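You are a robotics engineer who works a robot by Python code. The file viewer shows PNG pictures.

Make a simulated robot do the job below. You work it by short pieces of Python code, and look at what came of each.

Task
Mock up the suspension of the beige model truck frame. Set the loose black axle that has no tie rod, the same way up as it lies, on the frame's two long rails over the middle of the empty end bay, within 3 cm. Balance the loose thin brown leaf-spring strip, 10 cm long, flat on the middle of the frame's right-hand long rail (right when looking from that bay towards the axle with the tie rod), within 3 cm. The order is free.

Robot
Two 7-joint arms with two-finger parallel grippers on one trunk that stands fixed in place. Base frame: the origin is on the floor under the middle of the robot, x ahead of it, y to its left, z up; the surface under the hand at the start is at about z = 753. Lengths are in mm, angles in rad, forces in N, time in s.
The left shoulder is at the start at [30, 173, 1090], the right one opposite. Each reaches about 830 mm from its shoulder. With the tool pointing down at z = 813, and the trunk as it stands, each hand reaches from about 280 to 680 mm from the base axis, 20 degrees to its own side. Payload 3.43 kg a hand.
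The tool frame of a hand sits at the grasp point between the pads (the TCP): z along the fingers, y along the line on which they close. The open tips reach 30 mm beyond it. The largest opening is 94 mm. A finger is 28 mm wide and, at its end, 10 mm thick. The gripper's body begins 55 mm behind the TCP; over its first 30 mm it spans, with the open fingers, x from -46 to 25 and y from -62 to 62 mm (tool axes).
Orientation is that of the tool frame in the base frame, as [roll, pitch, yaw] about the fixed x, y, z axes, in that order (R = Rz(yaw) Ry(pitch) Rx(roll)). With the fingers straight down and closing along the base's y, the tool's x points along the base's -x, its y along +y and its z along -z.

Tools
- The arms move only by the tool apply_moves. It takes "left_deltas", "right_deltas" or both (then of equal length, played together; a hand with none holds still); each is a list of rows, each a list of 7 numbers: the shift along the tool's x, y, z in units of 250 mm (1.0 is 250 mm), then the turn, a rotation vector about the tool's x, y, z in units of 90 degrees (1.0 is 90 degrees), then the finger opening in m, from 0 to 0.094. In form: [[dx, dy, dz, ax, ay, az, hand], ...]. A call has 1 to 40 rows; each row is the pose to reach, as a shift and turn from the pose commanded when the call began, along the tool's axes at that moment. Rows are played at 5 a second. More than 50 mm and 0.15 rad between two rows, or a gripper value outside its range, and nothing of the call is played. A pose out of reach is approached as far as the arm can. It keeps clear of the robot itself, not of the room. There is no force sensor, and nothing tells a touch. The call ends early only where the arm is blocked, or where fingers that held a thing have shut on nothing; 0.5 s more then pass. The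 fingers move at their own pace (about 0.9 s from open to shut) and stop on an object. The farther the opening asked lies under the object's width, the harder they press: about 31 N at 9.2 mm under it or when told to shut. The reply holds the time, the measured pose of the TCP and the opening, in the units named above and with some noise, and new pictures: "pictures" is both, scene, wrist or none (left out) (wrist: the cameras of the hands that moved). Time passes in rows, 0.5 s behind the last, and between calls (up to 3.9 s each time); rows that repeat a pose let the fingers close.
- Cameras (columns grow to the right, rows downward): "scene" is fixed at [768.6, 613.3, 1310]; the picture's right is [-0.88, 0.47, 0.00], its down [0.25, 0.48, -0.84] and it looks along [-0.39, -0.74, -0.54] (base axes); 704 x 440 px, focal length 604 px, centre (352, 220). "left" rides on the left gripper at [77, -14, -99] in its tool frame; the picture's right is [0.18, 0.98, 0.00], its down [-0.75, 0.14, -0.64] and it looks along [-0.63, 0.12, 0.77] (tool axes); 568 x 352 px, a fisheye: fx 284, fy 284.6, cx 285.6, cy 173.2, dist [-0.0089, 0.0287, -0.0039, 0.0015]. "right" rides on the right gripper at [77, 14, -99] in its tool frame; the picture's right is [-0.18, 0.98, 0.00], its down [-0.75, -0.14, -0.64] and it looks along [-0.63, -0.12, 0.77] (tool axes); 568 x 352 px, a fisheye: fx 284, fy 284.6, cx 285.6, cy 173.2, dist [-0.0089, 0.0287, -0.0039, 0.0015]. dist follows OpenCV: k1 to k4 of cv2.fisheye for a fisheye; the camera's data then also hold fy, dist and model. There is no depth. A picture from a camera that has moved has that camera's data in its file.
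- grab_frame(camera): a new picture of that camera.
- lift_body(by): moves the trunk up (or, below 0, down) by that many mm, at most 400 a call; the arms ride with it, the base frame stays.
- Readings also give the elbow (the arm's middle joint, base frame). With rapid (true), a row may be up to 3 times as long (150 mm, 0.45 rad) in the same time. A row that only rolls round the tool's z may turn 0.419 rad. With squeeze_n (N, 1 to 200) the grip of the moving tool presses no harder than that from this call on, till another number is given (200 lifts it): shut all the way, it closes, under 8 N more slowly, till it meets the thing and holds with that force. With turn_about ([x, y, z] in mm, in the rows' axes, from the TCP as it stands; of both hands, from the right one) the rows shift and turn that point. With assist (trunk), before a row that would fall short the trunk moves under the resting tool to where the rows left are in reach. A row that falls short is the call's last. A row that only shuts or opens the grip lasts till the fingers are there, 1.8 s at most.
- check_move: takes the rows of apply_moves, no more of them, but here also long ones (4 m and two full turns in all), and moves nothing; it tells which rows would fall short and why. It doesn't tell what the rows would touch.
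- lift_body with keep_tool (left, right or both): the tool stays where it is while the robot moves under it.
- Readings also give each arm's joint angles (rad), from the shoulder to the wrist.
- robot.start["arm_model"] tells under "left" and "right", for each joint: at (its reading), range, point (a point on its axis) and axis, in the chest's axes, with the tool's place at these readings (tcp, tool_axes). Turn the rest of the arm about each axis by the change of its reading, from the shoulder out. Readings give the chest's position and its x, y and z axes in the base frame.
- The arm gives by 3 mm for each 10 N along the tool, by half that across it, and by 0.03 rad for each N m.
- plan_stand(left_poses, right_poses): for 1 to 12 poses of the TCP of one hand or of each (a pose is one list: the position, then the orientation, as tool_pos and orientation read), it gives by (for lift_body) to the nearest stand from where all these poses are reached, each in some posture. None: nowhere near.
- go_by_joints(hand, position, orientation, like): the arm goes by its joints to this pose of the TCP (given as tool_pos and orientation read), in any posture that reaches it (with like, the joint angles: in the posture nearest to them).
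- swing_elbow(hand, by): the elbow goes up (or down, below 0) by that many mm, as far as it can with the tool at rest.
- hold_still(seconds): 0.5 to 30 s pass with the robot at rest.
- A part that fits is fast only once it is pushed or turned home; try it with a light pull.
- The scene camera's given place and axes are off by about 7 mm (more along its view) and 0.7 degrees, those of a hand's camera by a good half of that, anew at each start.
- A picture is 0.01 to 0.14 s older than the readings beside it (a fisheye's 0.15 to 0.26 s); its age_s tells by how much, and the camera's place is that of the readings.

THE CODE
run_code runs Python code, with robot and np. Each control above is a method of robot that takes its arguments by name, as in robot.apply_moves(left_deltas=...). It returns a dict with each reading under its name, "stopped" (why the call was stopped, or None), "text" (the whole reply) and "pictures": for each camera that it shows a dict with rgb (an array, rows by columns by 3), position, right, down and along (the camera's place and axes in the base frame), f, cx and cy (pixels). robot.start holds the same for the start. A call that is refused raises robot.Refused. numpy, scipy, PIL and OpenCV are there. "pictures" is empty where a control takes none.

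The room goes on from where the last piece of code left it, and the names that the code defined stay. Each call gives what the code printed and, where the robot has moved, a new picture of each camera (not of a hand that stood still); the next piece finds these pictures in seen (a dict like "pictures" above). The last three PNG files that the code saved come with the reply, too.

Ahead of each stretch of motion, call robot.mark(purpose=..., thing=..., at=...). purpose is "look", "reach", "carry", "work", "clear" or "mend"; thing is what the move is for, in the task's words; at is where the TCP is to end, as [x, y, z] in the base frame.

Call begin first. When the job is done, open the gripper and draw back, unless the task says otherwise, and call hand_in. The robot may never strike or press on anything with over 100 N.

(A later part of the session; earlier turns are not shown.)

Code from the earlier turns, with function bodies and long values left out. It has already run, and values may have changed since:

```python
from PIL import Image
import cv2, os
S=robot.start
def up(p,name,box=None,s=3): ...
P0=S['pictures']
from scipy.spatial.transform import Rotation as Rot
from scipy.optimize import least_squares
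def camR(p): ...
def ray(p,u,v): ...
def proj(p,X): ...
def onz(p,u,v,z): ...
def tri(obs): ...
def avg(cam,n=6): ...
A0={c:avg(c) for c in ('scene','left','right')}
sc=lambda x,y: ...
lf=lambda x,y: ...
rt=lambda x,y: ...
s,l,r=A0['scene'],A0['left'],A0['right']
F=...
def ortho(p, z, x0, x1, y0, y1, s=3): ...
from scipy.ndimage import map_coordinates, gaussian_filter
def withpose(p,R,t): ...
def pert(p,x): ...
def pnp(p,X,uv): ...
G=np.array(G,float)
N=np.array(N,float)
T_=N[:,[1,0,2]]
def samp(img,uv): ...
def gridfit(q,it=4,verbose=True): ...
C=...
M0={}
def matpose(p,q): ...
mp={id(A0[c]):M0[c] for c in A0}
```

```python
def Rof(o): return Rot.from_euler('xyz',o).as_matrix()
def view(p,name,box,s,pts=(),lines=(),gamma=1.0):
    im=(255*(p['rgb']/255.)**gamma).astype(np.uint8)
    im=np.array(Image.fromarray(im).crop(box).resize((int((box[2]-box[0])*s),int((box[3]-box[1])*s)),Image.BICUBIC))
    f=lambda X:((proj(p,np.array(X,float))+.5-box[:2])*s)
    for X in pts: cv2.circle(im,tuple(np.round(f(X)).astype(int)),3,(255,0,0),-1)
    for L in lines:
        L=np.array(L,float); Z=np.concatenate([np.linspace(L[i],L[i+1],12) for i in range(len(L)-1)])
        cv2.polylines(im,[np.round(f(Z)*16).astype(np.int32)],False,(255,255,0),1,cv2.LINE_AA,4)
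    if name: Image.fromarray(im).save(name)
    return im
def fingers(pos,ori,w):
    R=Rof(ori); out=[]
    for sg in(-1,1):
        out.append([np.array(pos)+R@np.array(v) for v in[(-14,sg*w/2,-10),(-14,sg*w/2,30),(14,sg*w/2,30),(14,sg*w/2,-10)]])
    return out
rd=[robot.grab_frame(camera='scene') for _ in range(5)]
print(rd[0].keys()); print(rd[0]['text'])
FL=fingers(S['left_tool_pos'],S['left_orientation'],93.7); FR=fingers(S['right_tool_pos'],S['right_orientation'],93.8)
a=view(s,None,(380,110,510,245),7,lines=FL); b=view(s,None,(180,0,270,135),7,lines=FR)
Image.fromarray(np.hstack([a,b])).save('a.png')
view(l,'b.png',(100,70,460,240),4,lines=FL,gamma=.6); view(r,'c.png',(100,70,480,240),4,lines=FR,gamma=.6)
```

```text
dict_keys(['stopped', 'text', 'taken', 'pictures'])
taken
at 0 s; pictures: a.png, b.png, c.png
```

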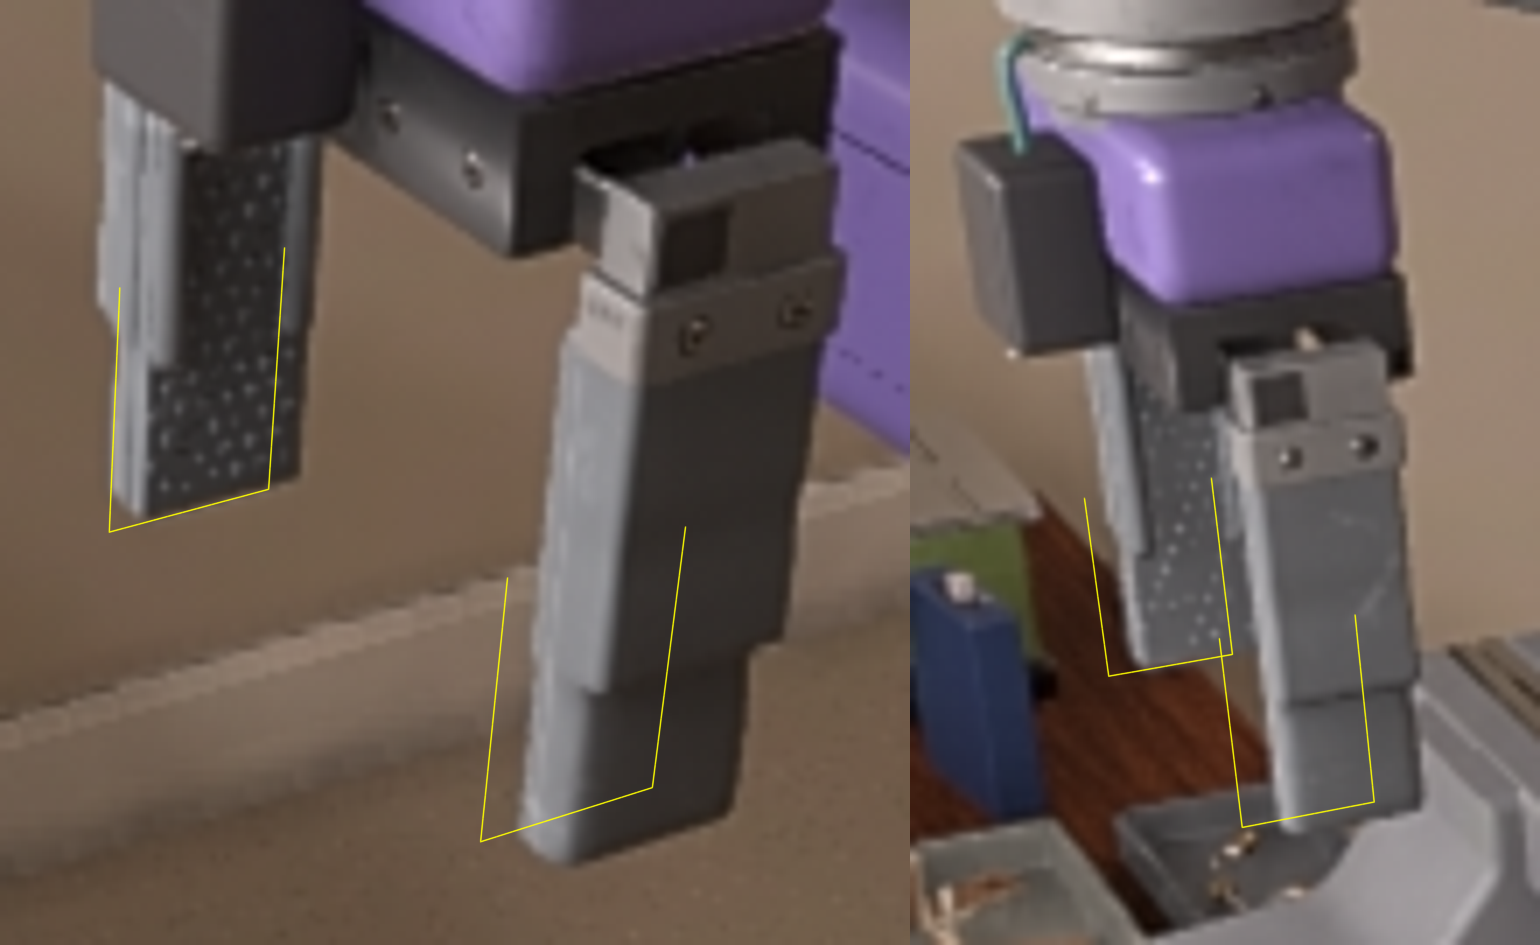

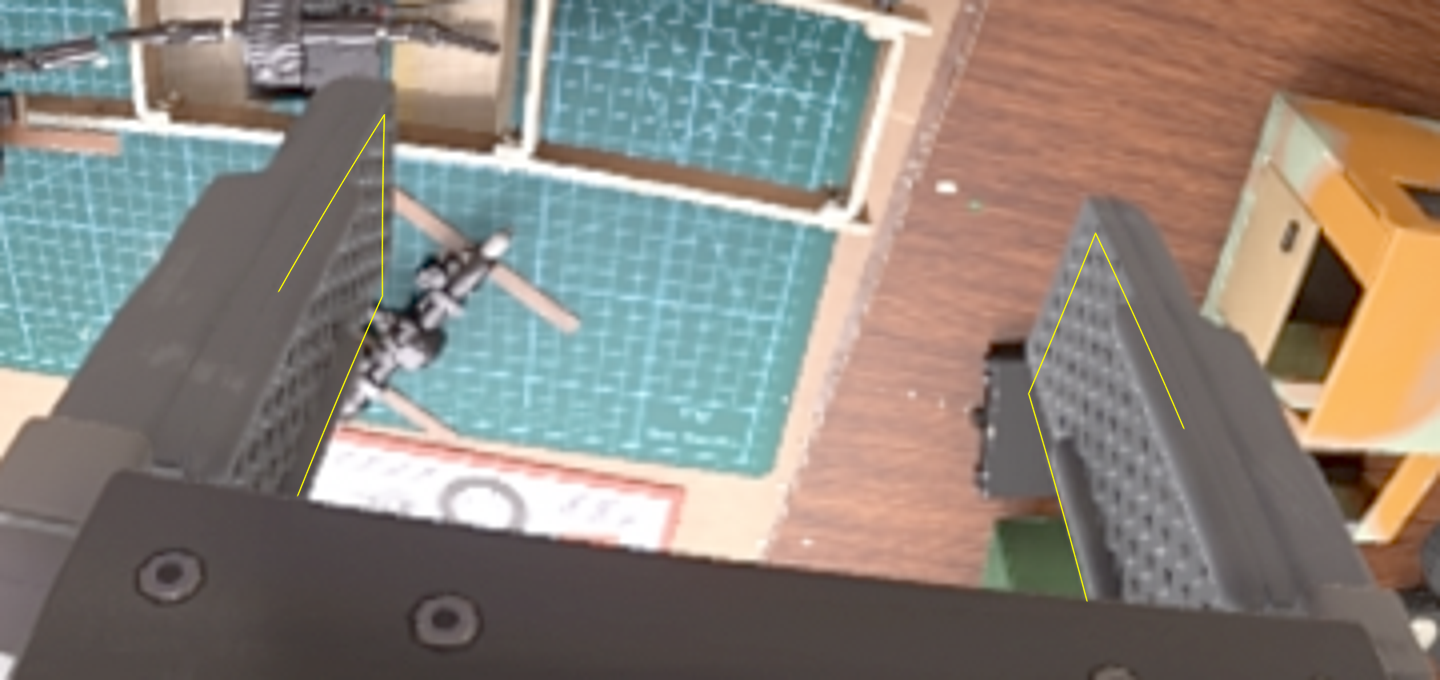

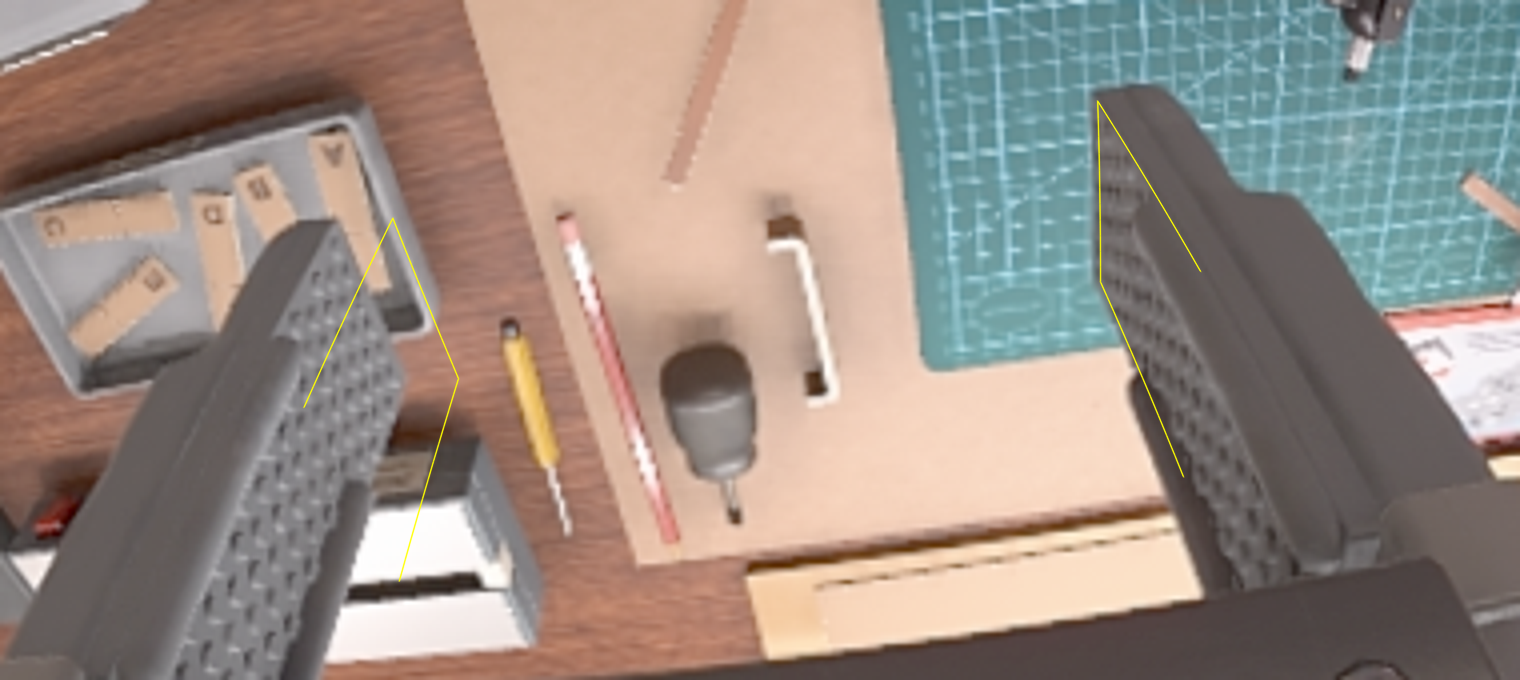

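```python
def toolpose(res,h): return Rof(res[h+'_orientation']),np.array(res[h+'_tool_pos'],float)
NOM={}
for h in('left','right'):
    R,t=toolpose(S,h); p=P0[h]; NOM[h]=(R.T@camR(p),R.T@(p['position']-t)); print(h,NOM[h][1]); print(np.round(NOM[h][0].T,4).tolist())
cb=lambda x,y,b,s_:(b[0]+x/s_-.5,b[1]+y/s_-.5)
FO={'left':[((1,-1,93.8),cb(392,78,(100,70),4)),((-1,-1,93.8),cb(394,255,(100,70),4)),((1,1,93.8),cb(1090,196,(100,70),4)),((-1,1,93.8),cb(1027,352,(100,70),4))],
'right':[((1,-1,93.8),cb(336,219,(100,70),4)),((-1,-1,93.8),cb(405,385,(100,70),4)),((1,1,93.8),cb(1093,89,(100,70),4)),((-1,1,93.8),cb(1095,281,(100,70),4))]}
SO=[('left',(-1,-1,93.8),cb(146,519,(380,110),7)),('left',(1,-1,93.8),cb(300,478,(380,110),7)),('left',(-1,1,93.8),cb(520,842,(380,110),7)),('right',(-1,-1,93.8),cb(231,668,(180,0),7)),('right',(-1,1,93.8),cb(368,822,(180,0),7))]
VIEWS=[(h,*toolpose(S,h),M0[h]) for h in('left','right')]
def unpack(x):
    Rm=Rot.from_rotvec([0,0,x[3]*1e-3]).as_matrix(); tm=x[:3]+[443,-171,755]
    HE={h:(Rot.from_rotvec(x[4+6*i:7+6*i]*1e-3).as_matrix()@NOM[h][0],NOM[h][1]+NOM[h][0]@x[7+6*i:10+6*i]) for i,h in enumerate(('left','right'))}
    return Rm,tm,HE,14+x[16]
def resid(x,v=False):
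    Rm,tm,HE,hw=unpack(x); o=[]
    for h,R,t,q in VIEWS:
        a=(t+R@HE[h][1]-(Rm@q['position']+tm)); b=Rot.from_matrix(R@HE[h][0]@(Rm@camR(q)).T).as_rotvec()*1e3
        if v: print(h,'view',a,b)
        o+=[a/.5,b/1.5]
    for h in FO:
        p=withpose(P0[h],*HE[h])
        for (a,b,w),uv in FO[h]:
            e=proj(p,[a*hw,b*w/2,30])-uv; o.append(e/1.0)
            if v: print(h,'f',e)
    ps=withpose(s,Rm@camR(M0['scene']),Rm@M0['scene']['position']+tm)
    for h,(a,b,w),uv in SO:
        R,t=toolpose(S,h); e=proj(ps,t+R@[a*hw,b*w/2,30])-uv; o.append(e/.8)
        if v: print(h,'s',e)
    for i in(0,1): o+=[x[4+6*i:7+6*i]/6,x[7+6*i:10+6*i]/[3,3,8]]
    o.append([x[16]/.5]); return np.concatenate(o)
def calib(v=True):
    global Rm,tm,HE,HW
    r=least_squares(resid,np.zeros(17)); Rm,tm,HE,HW=unpack(r.x); resid(r.x,v)
    print('tm',tm,'x',r.x); print('sig',np.sqrt(np.diag(np.linalg.inv(r.jac.T@r.jac)))); print({h:HE[h][1] for h in HE})
calib()
B=lambda X:np.asarray(X,float)@Rm.T+tm
def down(yaw): return Rot.from_euler('z',yaw,degrees=True).as_matrix()@np.diag([-1.,1,-1])
eul=lambda R:Rot.from_matrix(R).as_euler('xyz').tolist()
print(robot.plan_stand(left_poses=[[655,108,790,*eul(down(-33.5))],[505,205,845,*eul(down(0))]]))
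print(robot.plan_stand(right_poses=[[592,-238,783,*eul(down(-28))],[488,65,840,*eul(down(-90))]]))
print(robot.plan_stand(right_poses=[[592,-238,783,*eul(down(-28))],[488,65,840,*eul(down(90))]]))
```

```text
left [ 78.81 -12.7  -97.12]
[[0.1851, 0.9827, 0.0022], [-0.7533, 0.1433, -0.6419], [-0.6312, 0.1172, 0.7668]]
right [ 77.82  13.12 -99.43]
[[-0.1833, 0.983, -0.0013], [-0.7536, -0.1414, -0.642], [-0.6313, -0.1167, 0.7667]]
left view [ 0.52  0.33 -0.57] [-0.14 -0.43  0.7 ]
right view [ 0.36  0.16 -0.74] [ 0.41 -0.16 -0.27]
left f [2.15 0.98]
left f [0.77 0.79]
left f [-1.4  -0.69]
left f [-1.08 -0.35]
right f [ 1.3  -0.92]
right f [ 1.97 -0.31]
right f [-1.32  0.37]
right f [-1.08  0.49]
left s [ 0.01 -0.32]
left s [ 0.76 -0.61]
left s [-0.16 -2.25]
right s [ 0.94 -0.21]
right s [ 0.34 -0.74]
tm [ 444.5  -170.55  755.05] x [ 1.5   0.45  0.05 -1.99 -4.52 -1.2   4.83 -0.59  5.9  -5.53 -3.43  3.36 -6.25  3.3  -0.64  8.98 -0.07]
sig [0.43 0.4  0.38 1.47 1.39 1.4  1.95 0.36 0.34 0.52 1.39 1.41 1.89 0.33 0.31 0.53 0.18]
{'left': array([  77.75,  -13.08, -105.15]), 'right': array([ 72.03,  15.4 , -92.14])}
{'stopped': None, 'text': 'by: None', 'by': None, 'pictures': {}}
{'stopped': None, 'text': 'by: -100.0', 'by': -100.0, 'pictures': {}}
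{'stopped': None, 'text': 'by: -100.0', 'by': -100.0, 'pictures': {}}
at 0 s; pictures: scene
```

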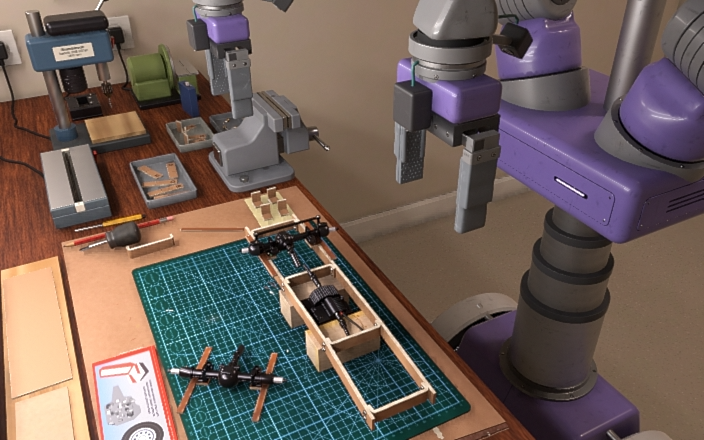

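```python
CMD={'left':(down(0),np.array([460,198.6,1031.7])),'right':(down(0),np.array([539,-222.7,999.4]))}
GR={'left':.094,'right':.094}
def ori(yaw,lean=0): # lean>0: tips point away from the camera side
    return down(yaw)@Rot.from_euler('y',-lean,degrees=True).as_matrix()
def row(h,R,t,g):
    R0,t0=CMD[h]; return [*(R0.T@(np.array(t)-t0)/250),*(Rot.from_matrix(R0.T@R).as_rotvec()/(np.pi/2)),g]
print(ori(0,20)[:,2])
for ln in(8,15,25):
    print(ln,robot.check_move(left_deltas=[row('left',ori(-34,ln),[640,120,860],.06),row('left',ori(-34,ln),[650,112,788],.06)])['text'])
for y in(-90,90):
    print(y,robot.check_move(right_deltas=[row('right',ori(-28),[593,-238,830],.03),row('right',ori(-28),[593,-238,782],.03),row('right',ori(-28),[593,-238,900],.03),row('right',ori(y),[490,65,900],.03),row('right',ori(y),[490,65,839],.03)])['text'])
ac=np.array([226.5,269.8,0]); aa=np.array([np.cos(np.radians(-34)),np.sin(np.radians(-34)),0]); ab=np.array([-aa[1],aa[0],0]); Z=np.array([0,0,1.])
ax=lambda X:np.array([(X-ac)@aa,(X-ac)@ab,X[2]])
s10=lambda x,y:cb(x,y,(160,330),10); r10=lambda x,y:cb(x,y,(440,50),10)
for k,a,b in[('shaft end',(818,160),(440,435)),('tip near',(1268,503),(900,268)),('tip far',(75,408),(368,968)),('ball',(682,470),(655,615)),('boss near',(968,385),(712,415)),('boss far',(487,345),(478,715))]:
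    X,e=tri([(M0['scene'],s10(*a)),(M0['right'],r10(*b))]); print(k,ax(X),e)
view(l,'a.png',(180,110,260,190),12,gamma=.6); view(s,'b.png',(185,335,275,400),14,gamma=.5); view(r,'c.png',(475,70,540,150),13,gamma=.5)
```

```text
[ 0.34  0.   -0.94]
8 every row is in reach
15 every row is in reach
25 every row is in reach
-90 every row is in reach
90 every row is in reach
shaft end [ -1.8  -55.15   7.6 ] [[0.3, 0.0], [-0.1, 0.3]]
tip near [-71.25  -0.94  13.01] [[0.1, -0.0], [-0.0, 0.1]]
tip far [72.84  0.4  12.92] [[0.7, 0.2], [-0.2, 0.5]]
ball [-2.19  1.57 12.8 ] [[0.8, 0.1], [-0.2, 0.6]]
boss near [-32.13 -15.55  12.6 ] [[0.6, 0.0], [-0.2, 0.4]]
boss far [ 28.16 -16.15  11.71] [[0.3, 0.0], [-0.1, 0.2]]
at 0 s; pictures: scene, a.png, b.png, c.png
```

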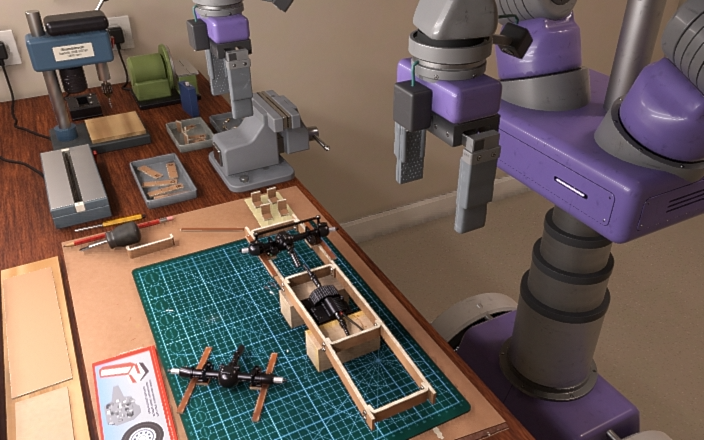

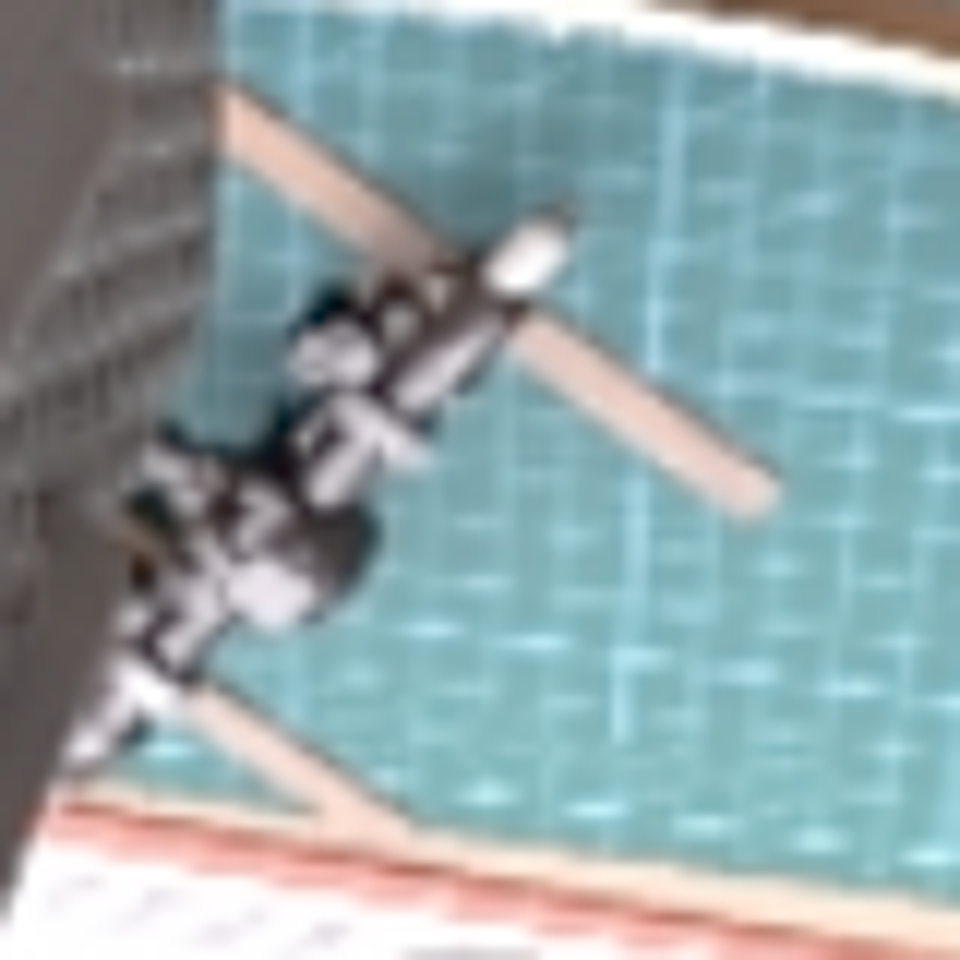

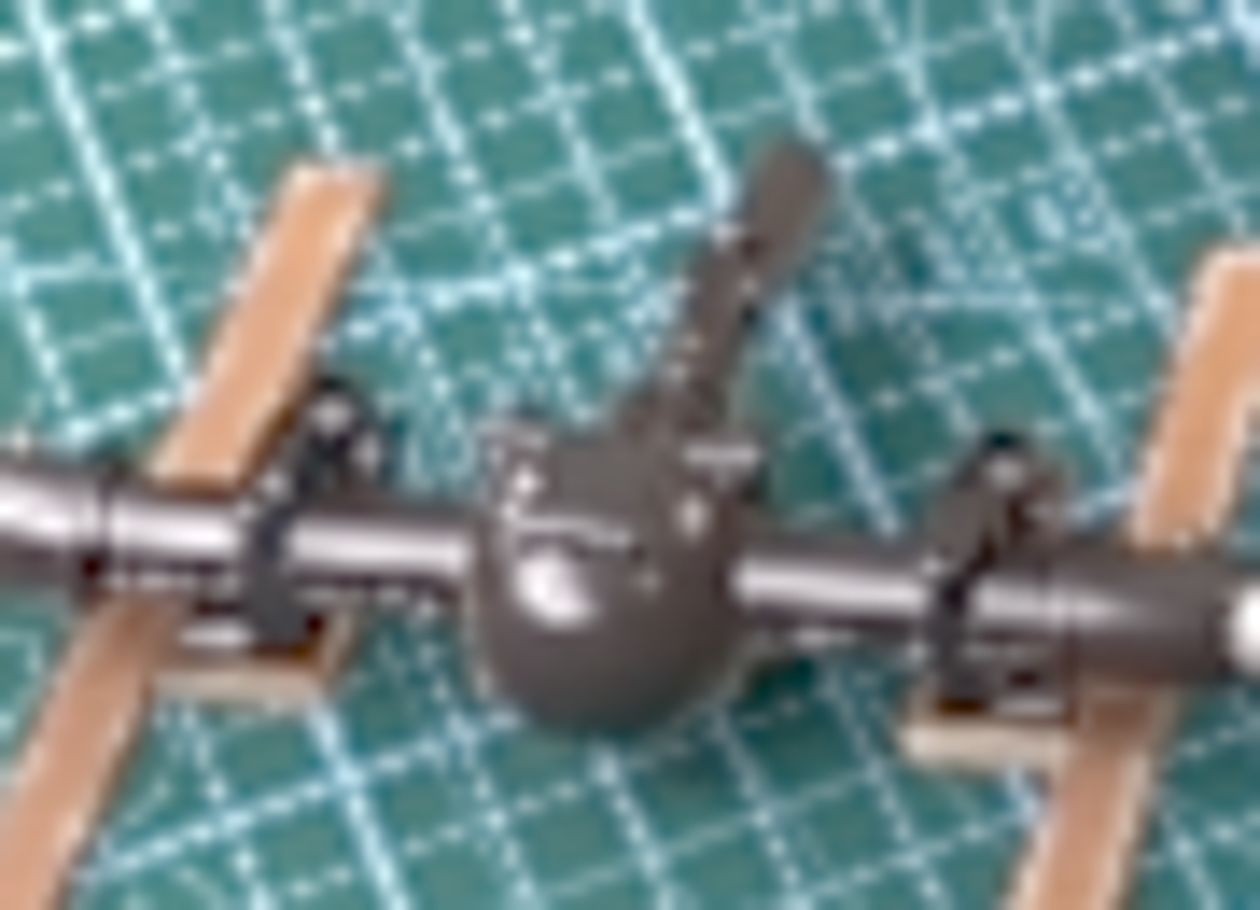

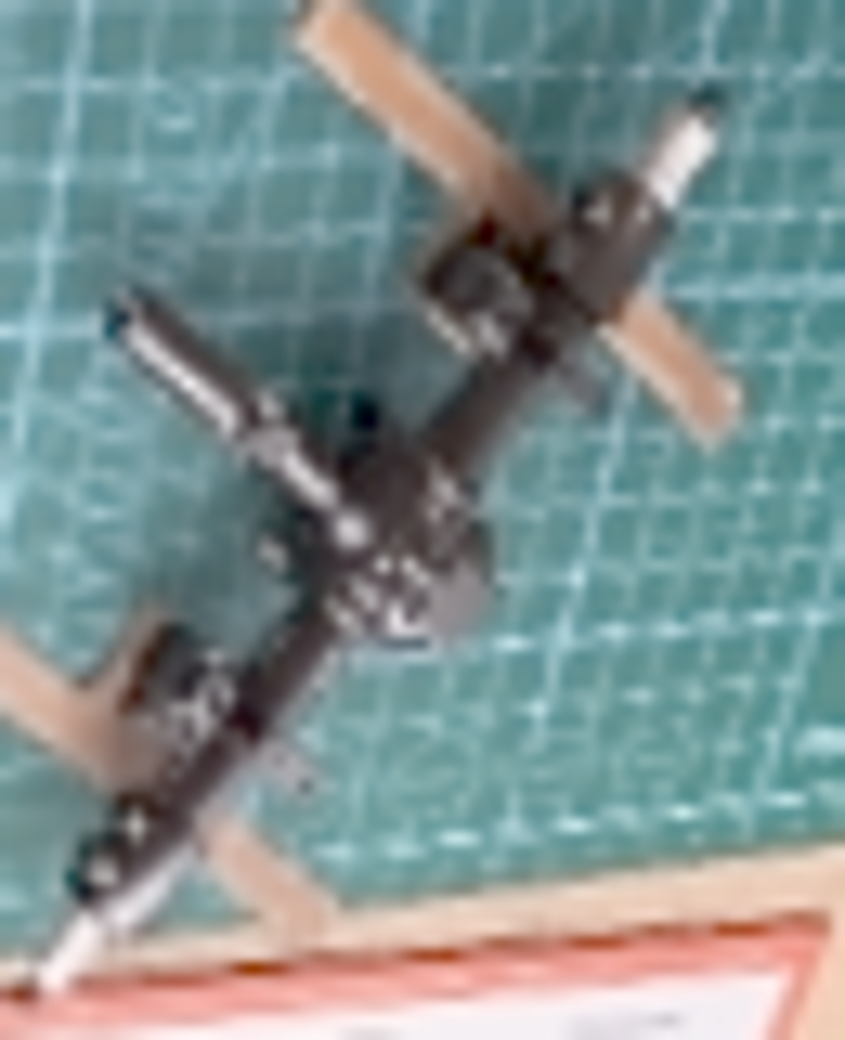

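```python
from scipy.spatial.transform import Slerp
from scipy.interpolate import PchipInterpolator
LAST={}
def plan(h,wps,vmax=40,wmax=.12,nmin=2):
    # wps: [(R,t,g)], smooth path through them with eased ends
    Rs=[CMD[h][0]]+[w[0] for w in wps]; ts=np.array([CMD[h][1]]+[np.array(w[1],float) for w in wps]); gs=[GR[h]]+[w[2] for w in wps]
    d=[max(np.linalg.norm(ts[i+1]-ts[i])/vmax,Rot.from_matrix(Rs[i].T@Rs[i+1]).magnitude()/wmax,1e-3) for i in range(len(wps))]
    d=[max(a,w[3]) if len(w)>3 else a for a,w in zip(d,wps)]
    k=np.r_[0,np.cumsum(d)]; P=PchipInterpolator(k,ts); sl=Slerp(k,Rot.from_matrix(Rs))
    n=max(nmin,int(np.ceil(k[-1])))
    while True:
        u=(np.arange(n)+.5)/n; v=np.minimum(1,np.minimum(u,1-u)/.25+.05); ss=np.clip(np.cumsum(v)/v.sum()*k[-1],0,k[-1])
        po=[(sl(x).as_matrix(),P(x),float(np.interp(x,k,gs))) for x in ss]; al=[(*CMD[h],0)]+po
        if max(np.linalg.norm(al[i+1][1]-al[i][1]) for i in range(n))<=min(48,vmax*1.2) and max(Rot.from_matrix(al[i][0].T@al[i+1][0]).magnitude() for i in range(n))<=.145: return po
        n+=1
def play(h,po,**kw):
    res=robot.apply_moves(**{h+'_deltas':[[float(x) for x in row(h,*p)] for p in po]},**kw)
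    CMD[h]=(po[-1][0],np.array(po[-1][1],float)); GR[h]=po[-1][2]; LAST[h]=res
    R,t=toolpose(res,h); print(len(po),'rows; stopped',res['stopped'],'pos',t,'err',t-CMD[h][1],'rot err mrad',Rot.from_matrix(R@CMD[h][0].T).as_rotvec()*1e3,'grip',res[h+'_grip_width'],'chest',res['chest position'],'t',res['time'])
    return res
def chk(h,po): print(robot.check_move(**{h+'_deltas':[[float(x) for x in row(h,*p)] for p in po]})['text'])
Rg=ori(-34.1,8); hov=B(ac-42*aa+5*Z)-Rg[:,2]*(30+55); print(hov)
po=plan('left',[(Rg,hov,.06)]); chk('left',po)
robot.mark(purpose='reach',thing='loose black axle without tie rod',at=hov.tolist())
res=play('left',po); print(res['text'])
L1=avg('left'); view(L1,'a.png',(130,0,450,220),4.5,gamma=.6)
```

```text
[626.97 128.98 844.22]
every row is in reach
7 rows; stopped None pos [626.7 128.5 845.3] err [-0.27 -0.48  1.08] rot err mrad [ 0.24 -4.23  2.93] grip 58.9 chest [-1.3, -0.8, 1088.6] t 2.0
time: 2.0
left_tool_pos: [626.7, 128.5, 845.3]
left_orientation: [3.139, 0.143, 2.549]
left_grip_width: 58.9
left_joint angles: [0.01, 1.164, 0.073, 1.03, -0.445, 0.88, -0.326]
left_elbow: [338.8, 204.8, 1178.3]
right_tool_pos: [538.4, -222.6, 999.3]
right_orientation: [-3.141, -0.001, 3.14]
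right_grip_width: 93.8
right_joint angles: [-0.12, 0.681, -0.215, 1.377, -0.243, 1.089, 0.066]
right_elbow: [261.5, -233.4, 1309.1]
left joints allow a turn about the tool's z of: [2.967, -3.84]
trunk travel left (down, up): [-206.0, 204.0]
chest position: [-1.3, -0.8, 1088.6]
chest axes: [[1.0, 0.0, 0.0], [0.0, 1.0, 0.0], [0.0, 0.0, 1.0]]
at 2 s; pictures: scene, left, a.png
```

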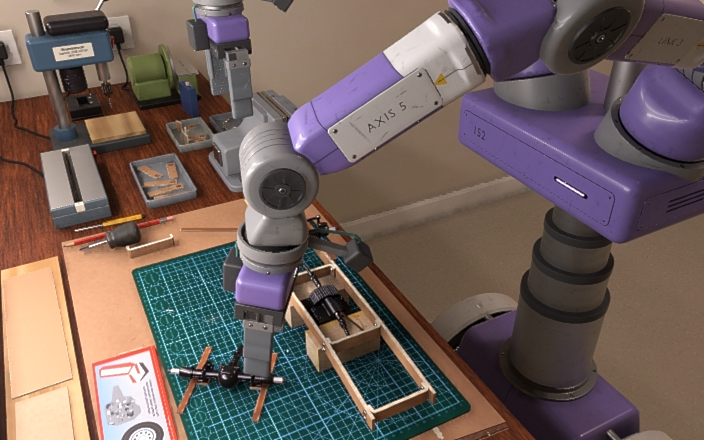

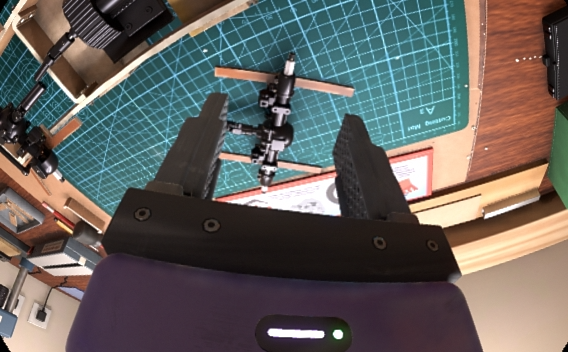

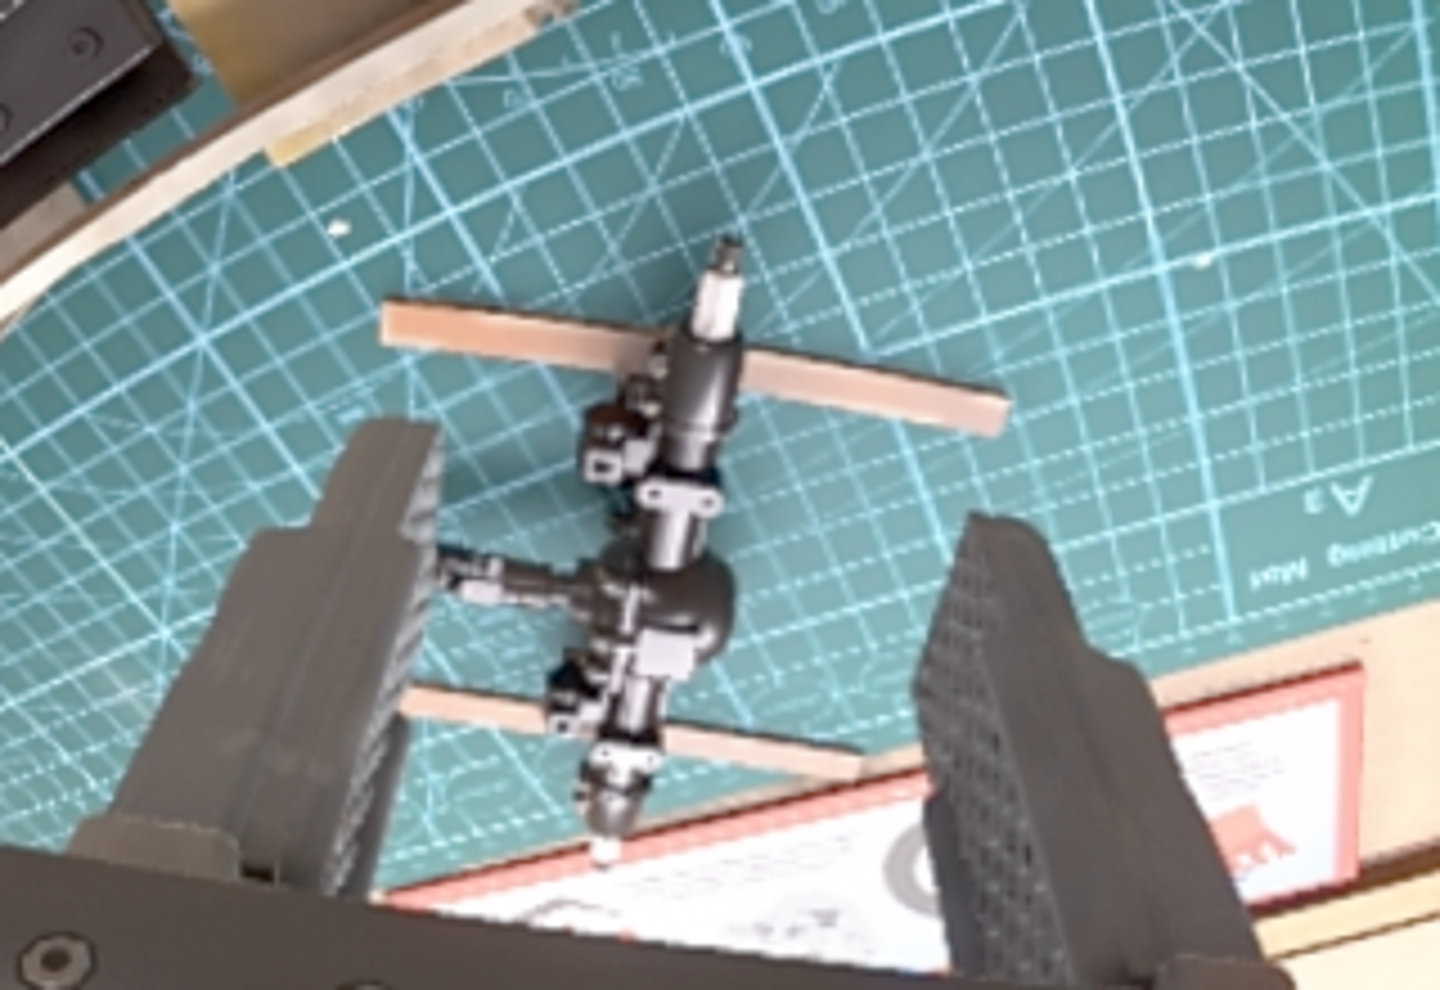

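```python
def handcam(h,p,res=None):
    R,t=toolpose(res or LAST[h],h); return withpose(p,Rm.T@R@HE[h][0],Rm.T@(t+R@HE[h][1]-tm))
q0=handcam('left',L1); q1=gridfit(q0); print(q1['position']-q0['position'],Rot.from_matrix(camR(q1)@camR(q0).T).as_rotvec()*1e3)
VIEWS.append(('left',*toolpose(LAST['left'],'left'),q1))
FO['left']+=[((1,-1,58.9),cb(441,421,(130,0),4.5)),((1,1,58.9),cb(971,510,(130,0),4.5)),((-1,1,58.9),cb(912,692,(130,0),4.5))]
calib()
AX=lambda a,b,z:ac+a*aa+b*ab+z*Z
def orthoA(p,z,s_=9,a0=-80,a1=30,b0=-35,b1=25,gamma=.5):
    A_,B_=np.meshgrid(a0+(np.arange(int((a1-a0)*s_))+.5)/s_,b0+(np.arange(int((b1-b0)*s_))+.5)/s_,indexing='ij')
    uv=proj(p,ac+A_[...,None]*aa+B_[...,None]*ab+z*Z).astype(np.float32)
    im=cv2.remap((255*(p['rgb']/255.)**gamma).astype(np.uint8),uv[...,0],uv[...,1],cv2.INTER_CUBIC)
    for a in range(a0,a1,10):
        for b in range(-30,b1,10): cv2.circle(im,(int((b-b0)*s_),int((a-a0)*s_)),2 if a and b else 3,(255,0,0),-1)
    return im
Image.fromarray(np.hstack([orthoA(q1,13),orthoA(M0['scene'],13),orthoA(M0['right'],13)])).save('a.png')
view(q1,'b.png',(235,45,315,160),10,gamma=.5)
```

```text
n 750 of 762 sd px 0.08 sig [0.07 0.13 0.05 0.03 0.02 0.02]
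[ 0.79 -0.48  1.85] [ 2.58  7.39 -1.42]
left view [ 1.16  0.38 -0.18] [-1.3   3.4   0.02]
right view [ 0.43  0.19 -0.54] [ 0.41 -0.35 -0.22]
left view [-0.26  0.1  -1.34] [-1.29 -3.65  0.59]
left f [2.33 0.89]
left f [0.93 0.85]
left f [-0.66 -0.7 ]
left f [-0.33 -0.21]
left f [4.74 0.75]
left f [-3.34 -1.1 ]
left f [-3.61 -0.44]
right f [ 1.07 -0.78]
right f [ 1.78 -0.17]
right f [-1.07  0.4 ]
right f [-0.84  0.53]
left s [ 0.23 -0.84]
left s [ 0.94 -1.11]
left s [ 0.15 -2.82]
right s [ 0.96 -0.57]
right s [ 0.39 -1.12]
tm [ 444.59 -170.6   754.46] x [ 1.59  0.4  -0.54 -2.28 -3.35  2.62  5.81 -0.72  6.4  -4.86 -3.42  3.17 -6.01  3.31 -0.77  9.37 -0.1 ]
sig [0.41 0.35 0.35 1.38 1.02 1.01 1.65 0.28 0.26 0.43 1.38 1.41 1.85 0.32 0.3  0.52 0.17]
{'left': array([  76.92,  -13.06, -104.96]), 'right': array([ 71.88,  15.39, -91.76])}
at 2 s; pictures: a.png, b.png
```

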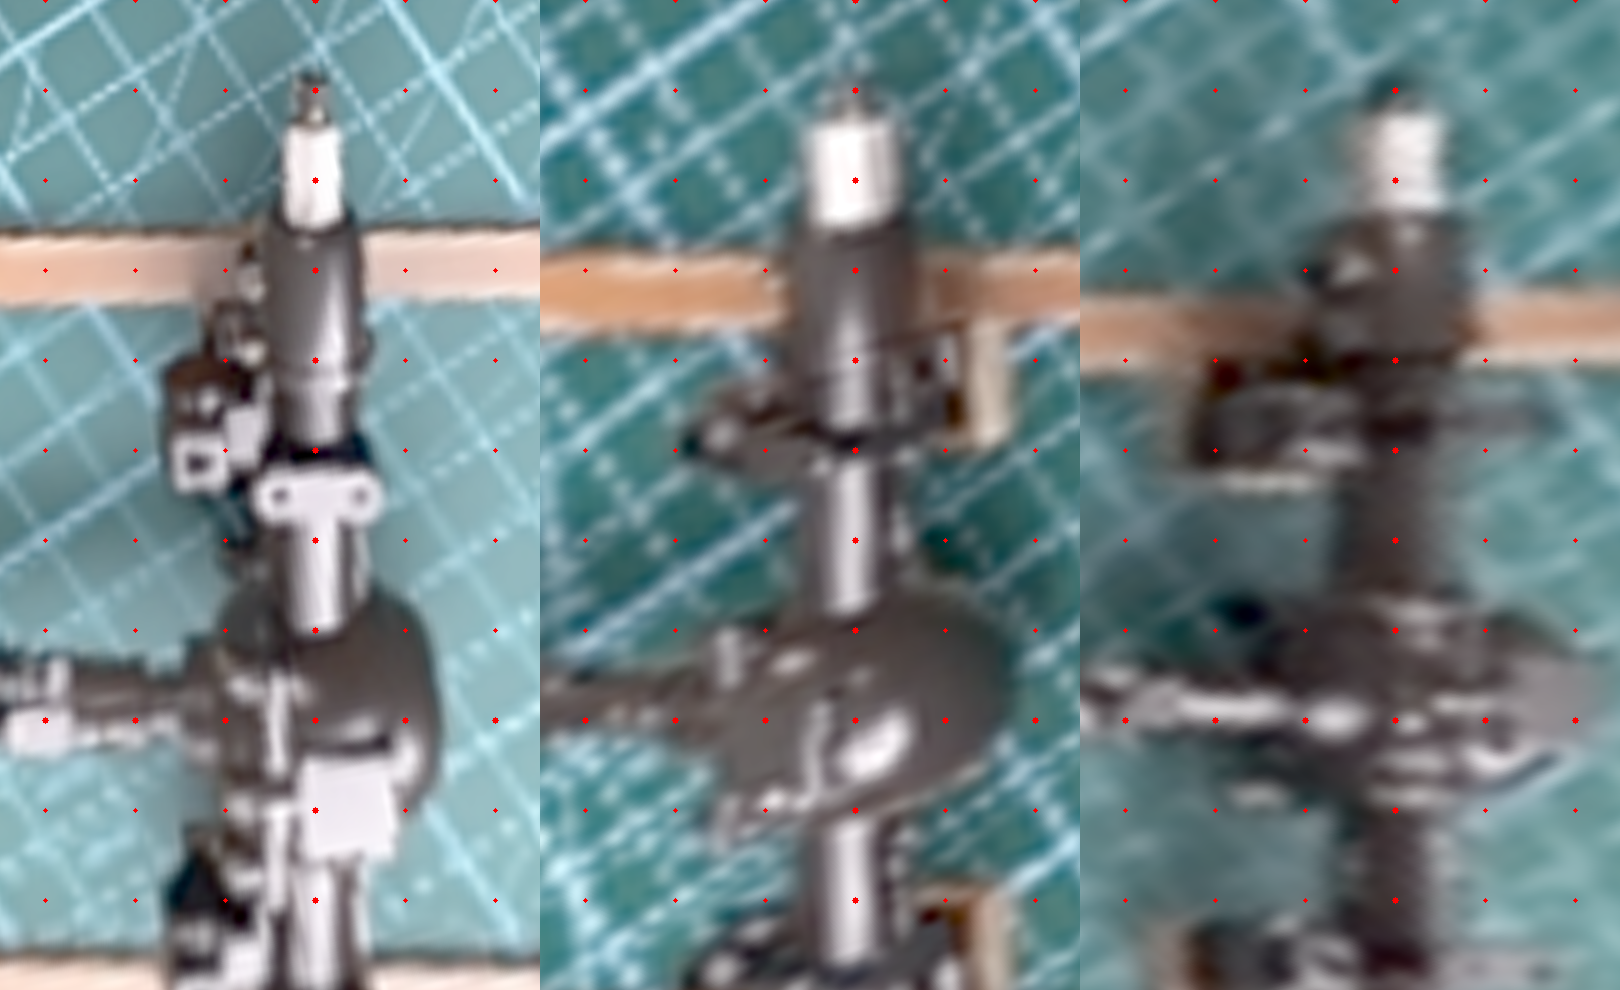

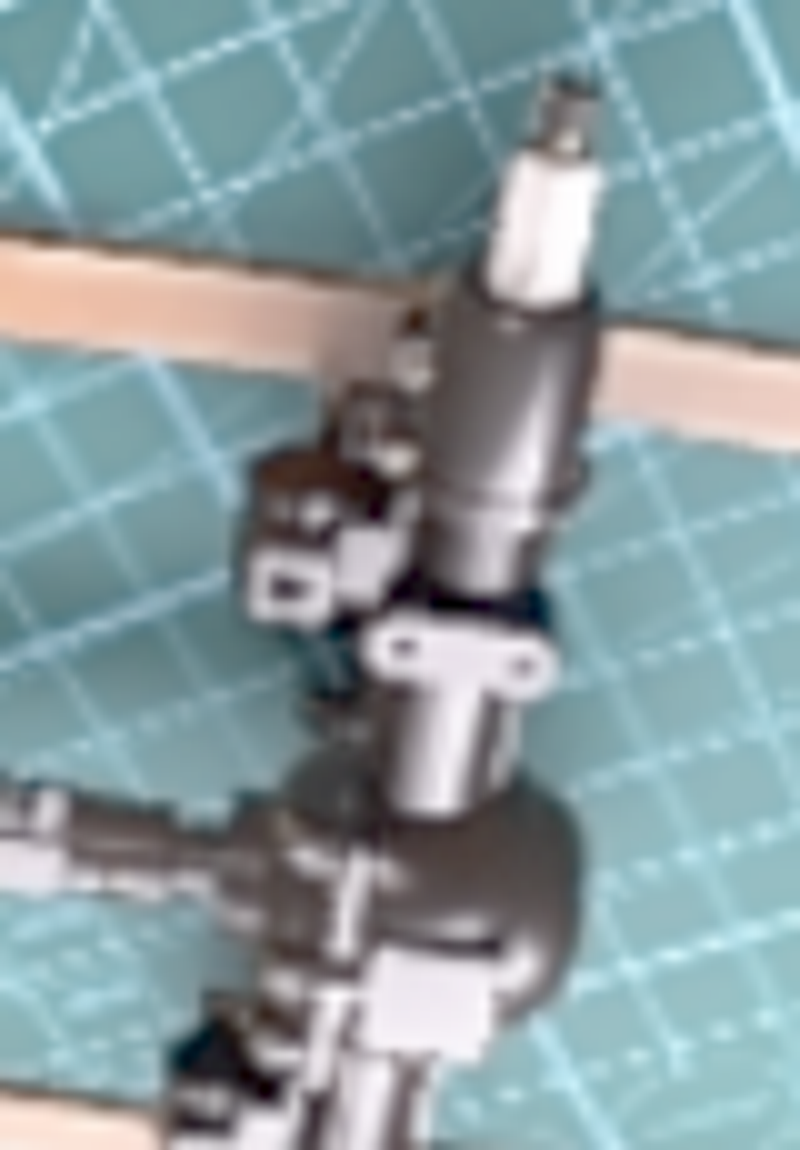

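```python
L1b=avg('left'); S1=avg('scene'); print(L1b['position'],L1['position'],np.abs(L1b['rgb'].astype(float)-L1['rgb']).max())
q1b=gridfit(handcam('left',L1b)); print(q1b['position']-q1['position'])
def toolfromcam(h,q):
    R=Rm@camR(q)@HE[h][0].T; return R,B(q['position'])-R@HE[h][1]
R,t=toolfromcam('left',q1b); print(t,t-CMD['left'][1],Rot.from_matrix(R@CMD['left'][0].T).as_rotvec()*1e3)
def sceneB(p): return withpose(p,Rm@camR(M0['scene']),B(M0['scene']['position']))
def sceneM(p): return withpose(p,camR(M0['scene']),M0['scene']['position'])
view(sceneB(S1),'a.png',(215,290,305,400),10,lines=fingers(t,eul(R),60),gamma=.7)
view(withpose(L1b,*HE['left']),'b.png',(170,70,400,200),6,lines=fingers([0,0,0],[0,0,0],60),gamma=.6)
```

```text
[542.8 167.9 932.7] [542.8 167.9 932.7] 9.0
n 752 of 764 sd px 0.08 sig [0.07 0.14 0.05 0.03 0.02 0.02]
[ 0. -0.  0.]
[626.6  128.47 846.28] [-0.37 -0.52  2.06] [ 1.53 -0.57  2.34]
at 2 s; pictures: a.png, b.png
```

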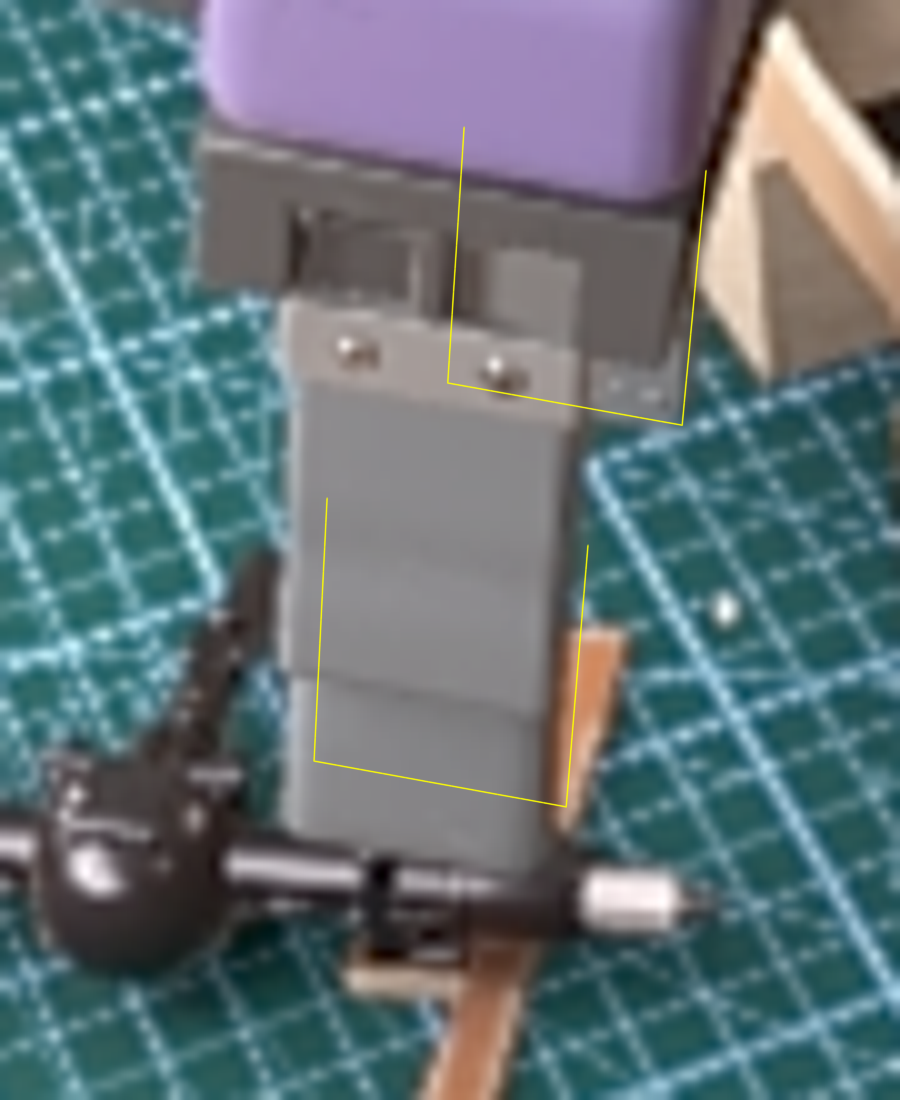

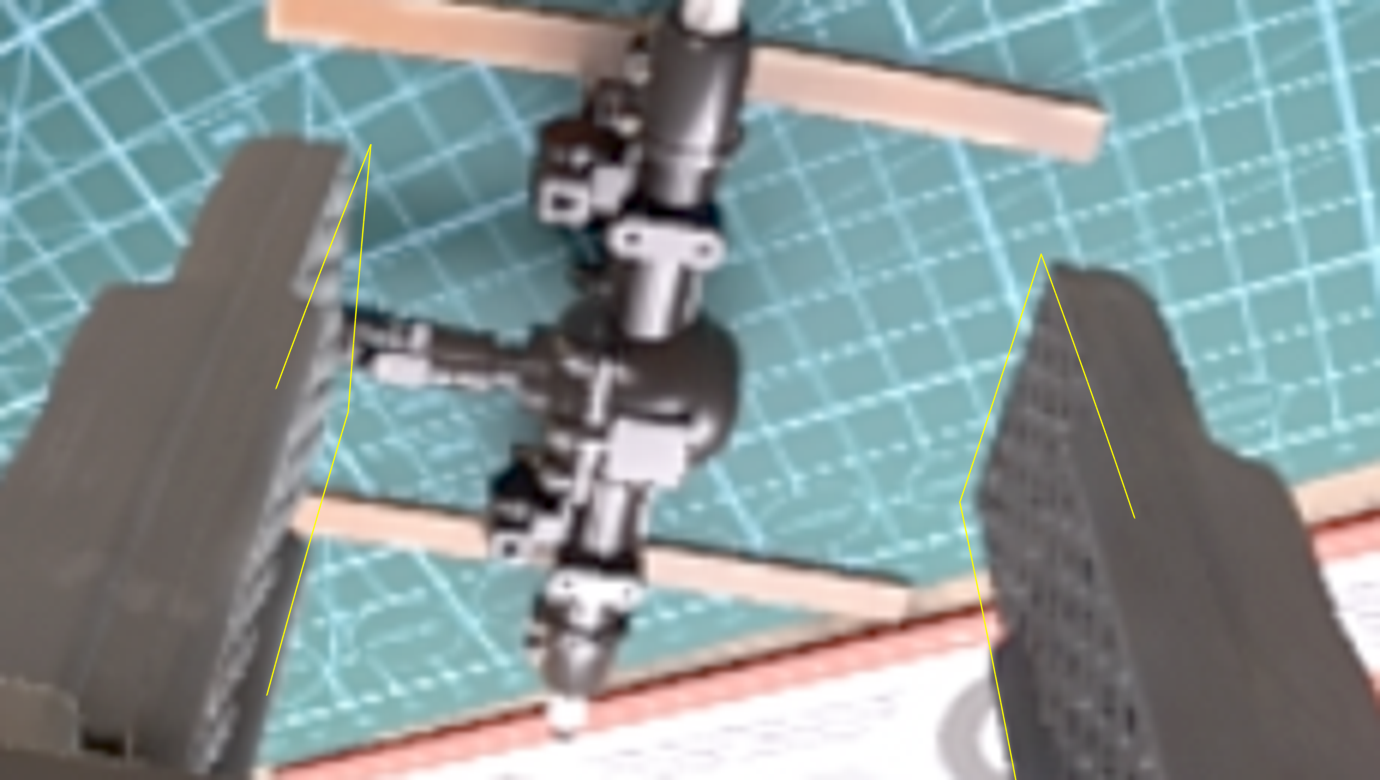

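```python
FO['left']=FO['left'][:4]; VIEWS.pop(); calib(False)
gp=B(AX(-54,-.8,6))-Rg[:,2]*30; print(gp)
po=plan('left',[(Rg,gp+[-2.5,1.7,25],.04),(Rg,gp,.03)],vmax=14); chk('left',po)
robot.mark(purpose='reach',thing='loose black axle without tie rod',at=gp.tolist())
res=play('left',po+[(Rg,gp,0.0)],squeeze_n=28)
L2=avg('left'); S2=avg('scene'); view(L2,'a.png',(130,40,450,240),4.5,gamma=.6); view(S2,'b.png',(160,320,310,435),9,gamma=.7)
```

```text
tm [ 444.5  -170.55  755.05] x [ 1.5   0.45  0.05 -1.99 -4.52 -1.2   4.83 -0.59  5.9  -5.53 -3.43  3.36 -6.25  3.3  -0.64  8.98 -0.07]
sig [0.43 0.4  0.38 1.47 1.39 1.4  1.95 0.36 0.34 0.52 1.39 1.41 1.89 0.33 0.31 0.53 0.18]
{'left': array([  77.75,  -13.08, -105.15]), 'right': array([ 72.03,  15.4 , -92.14])}
[622.93 130.76 790.76]
every row is in reach
6 rows; stopped None pos [623.8 130.5 791.2] err [ 0.87 -0.26  0.44] rot err mrad [-1.4  -3.12  2.65] grip 11.8 chest [-1.4, -0.9, 1088.6] t 4.1
at 4 s; pictures: scene, left, a.png, b.png
```

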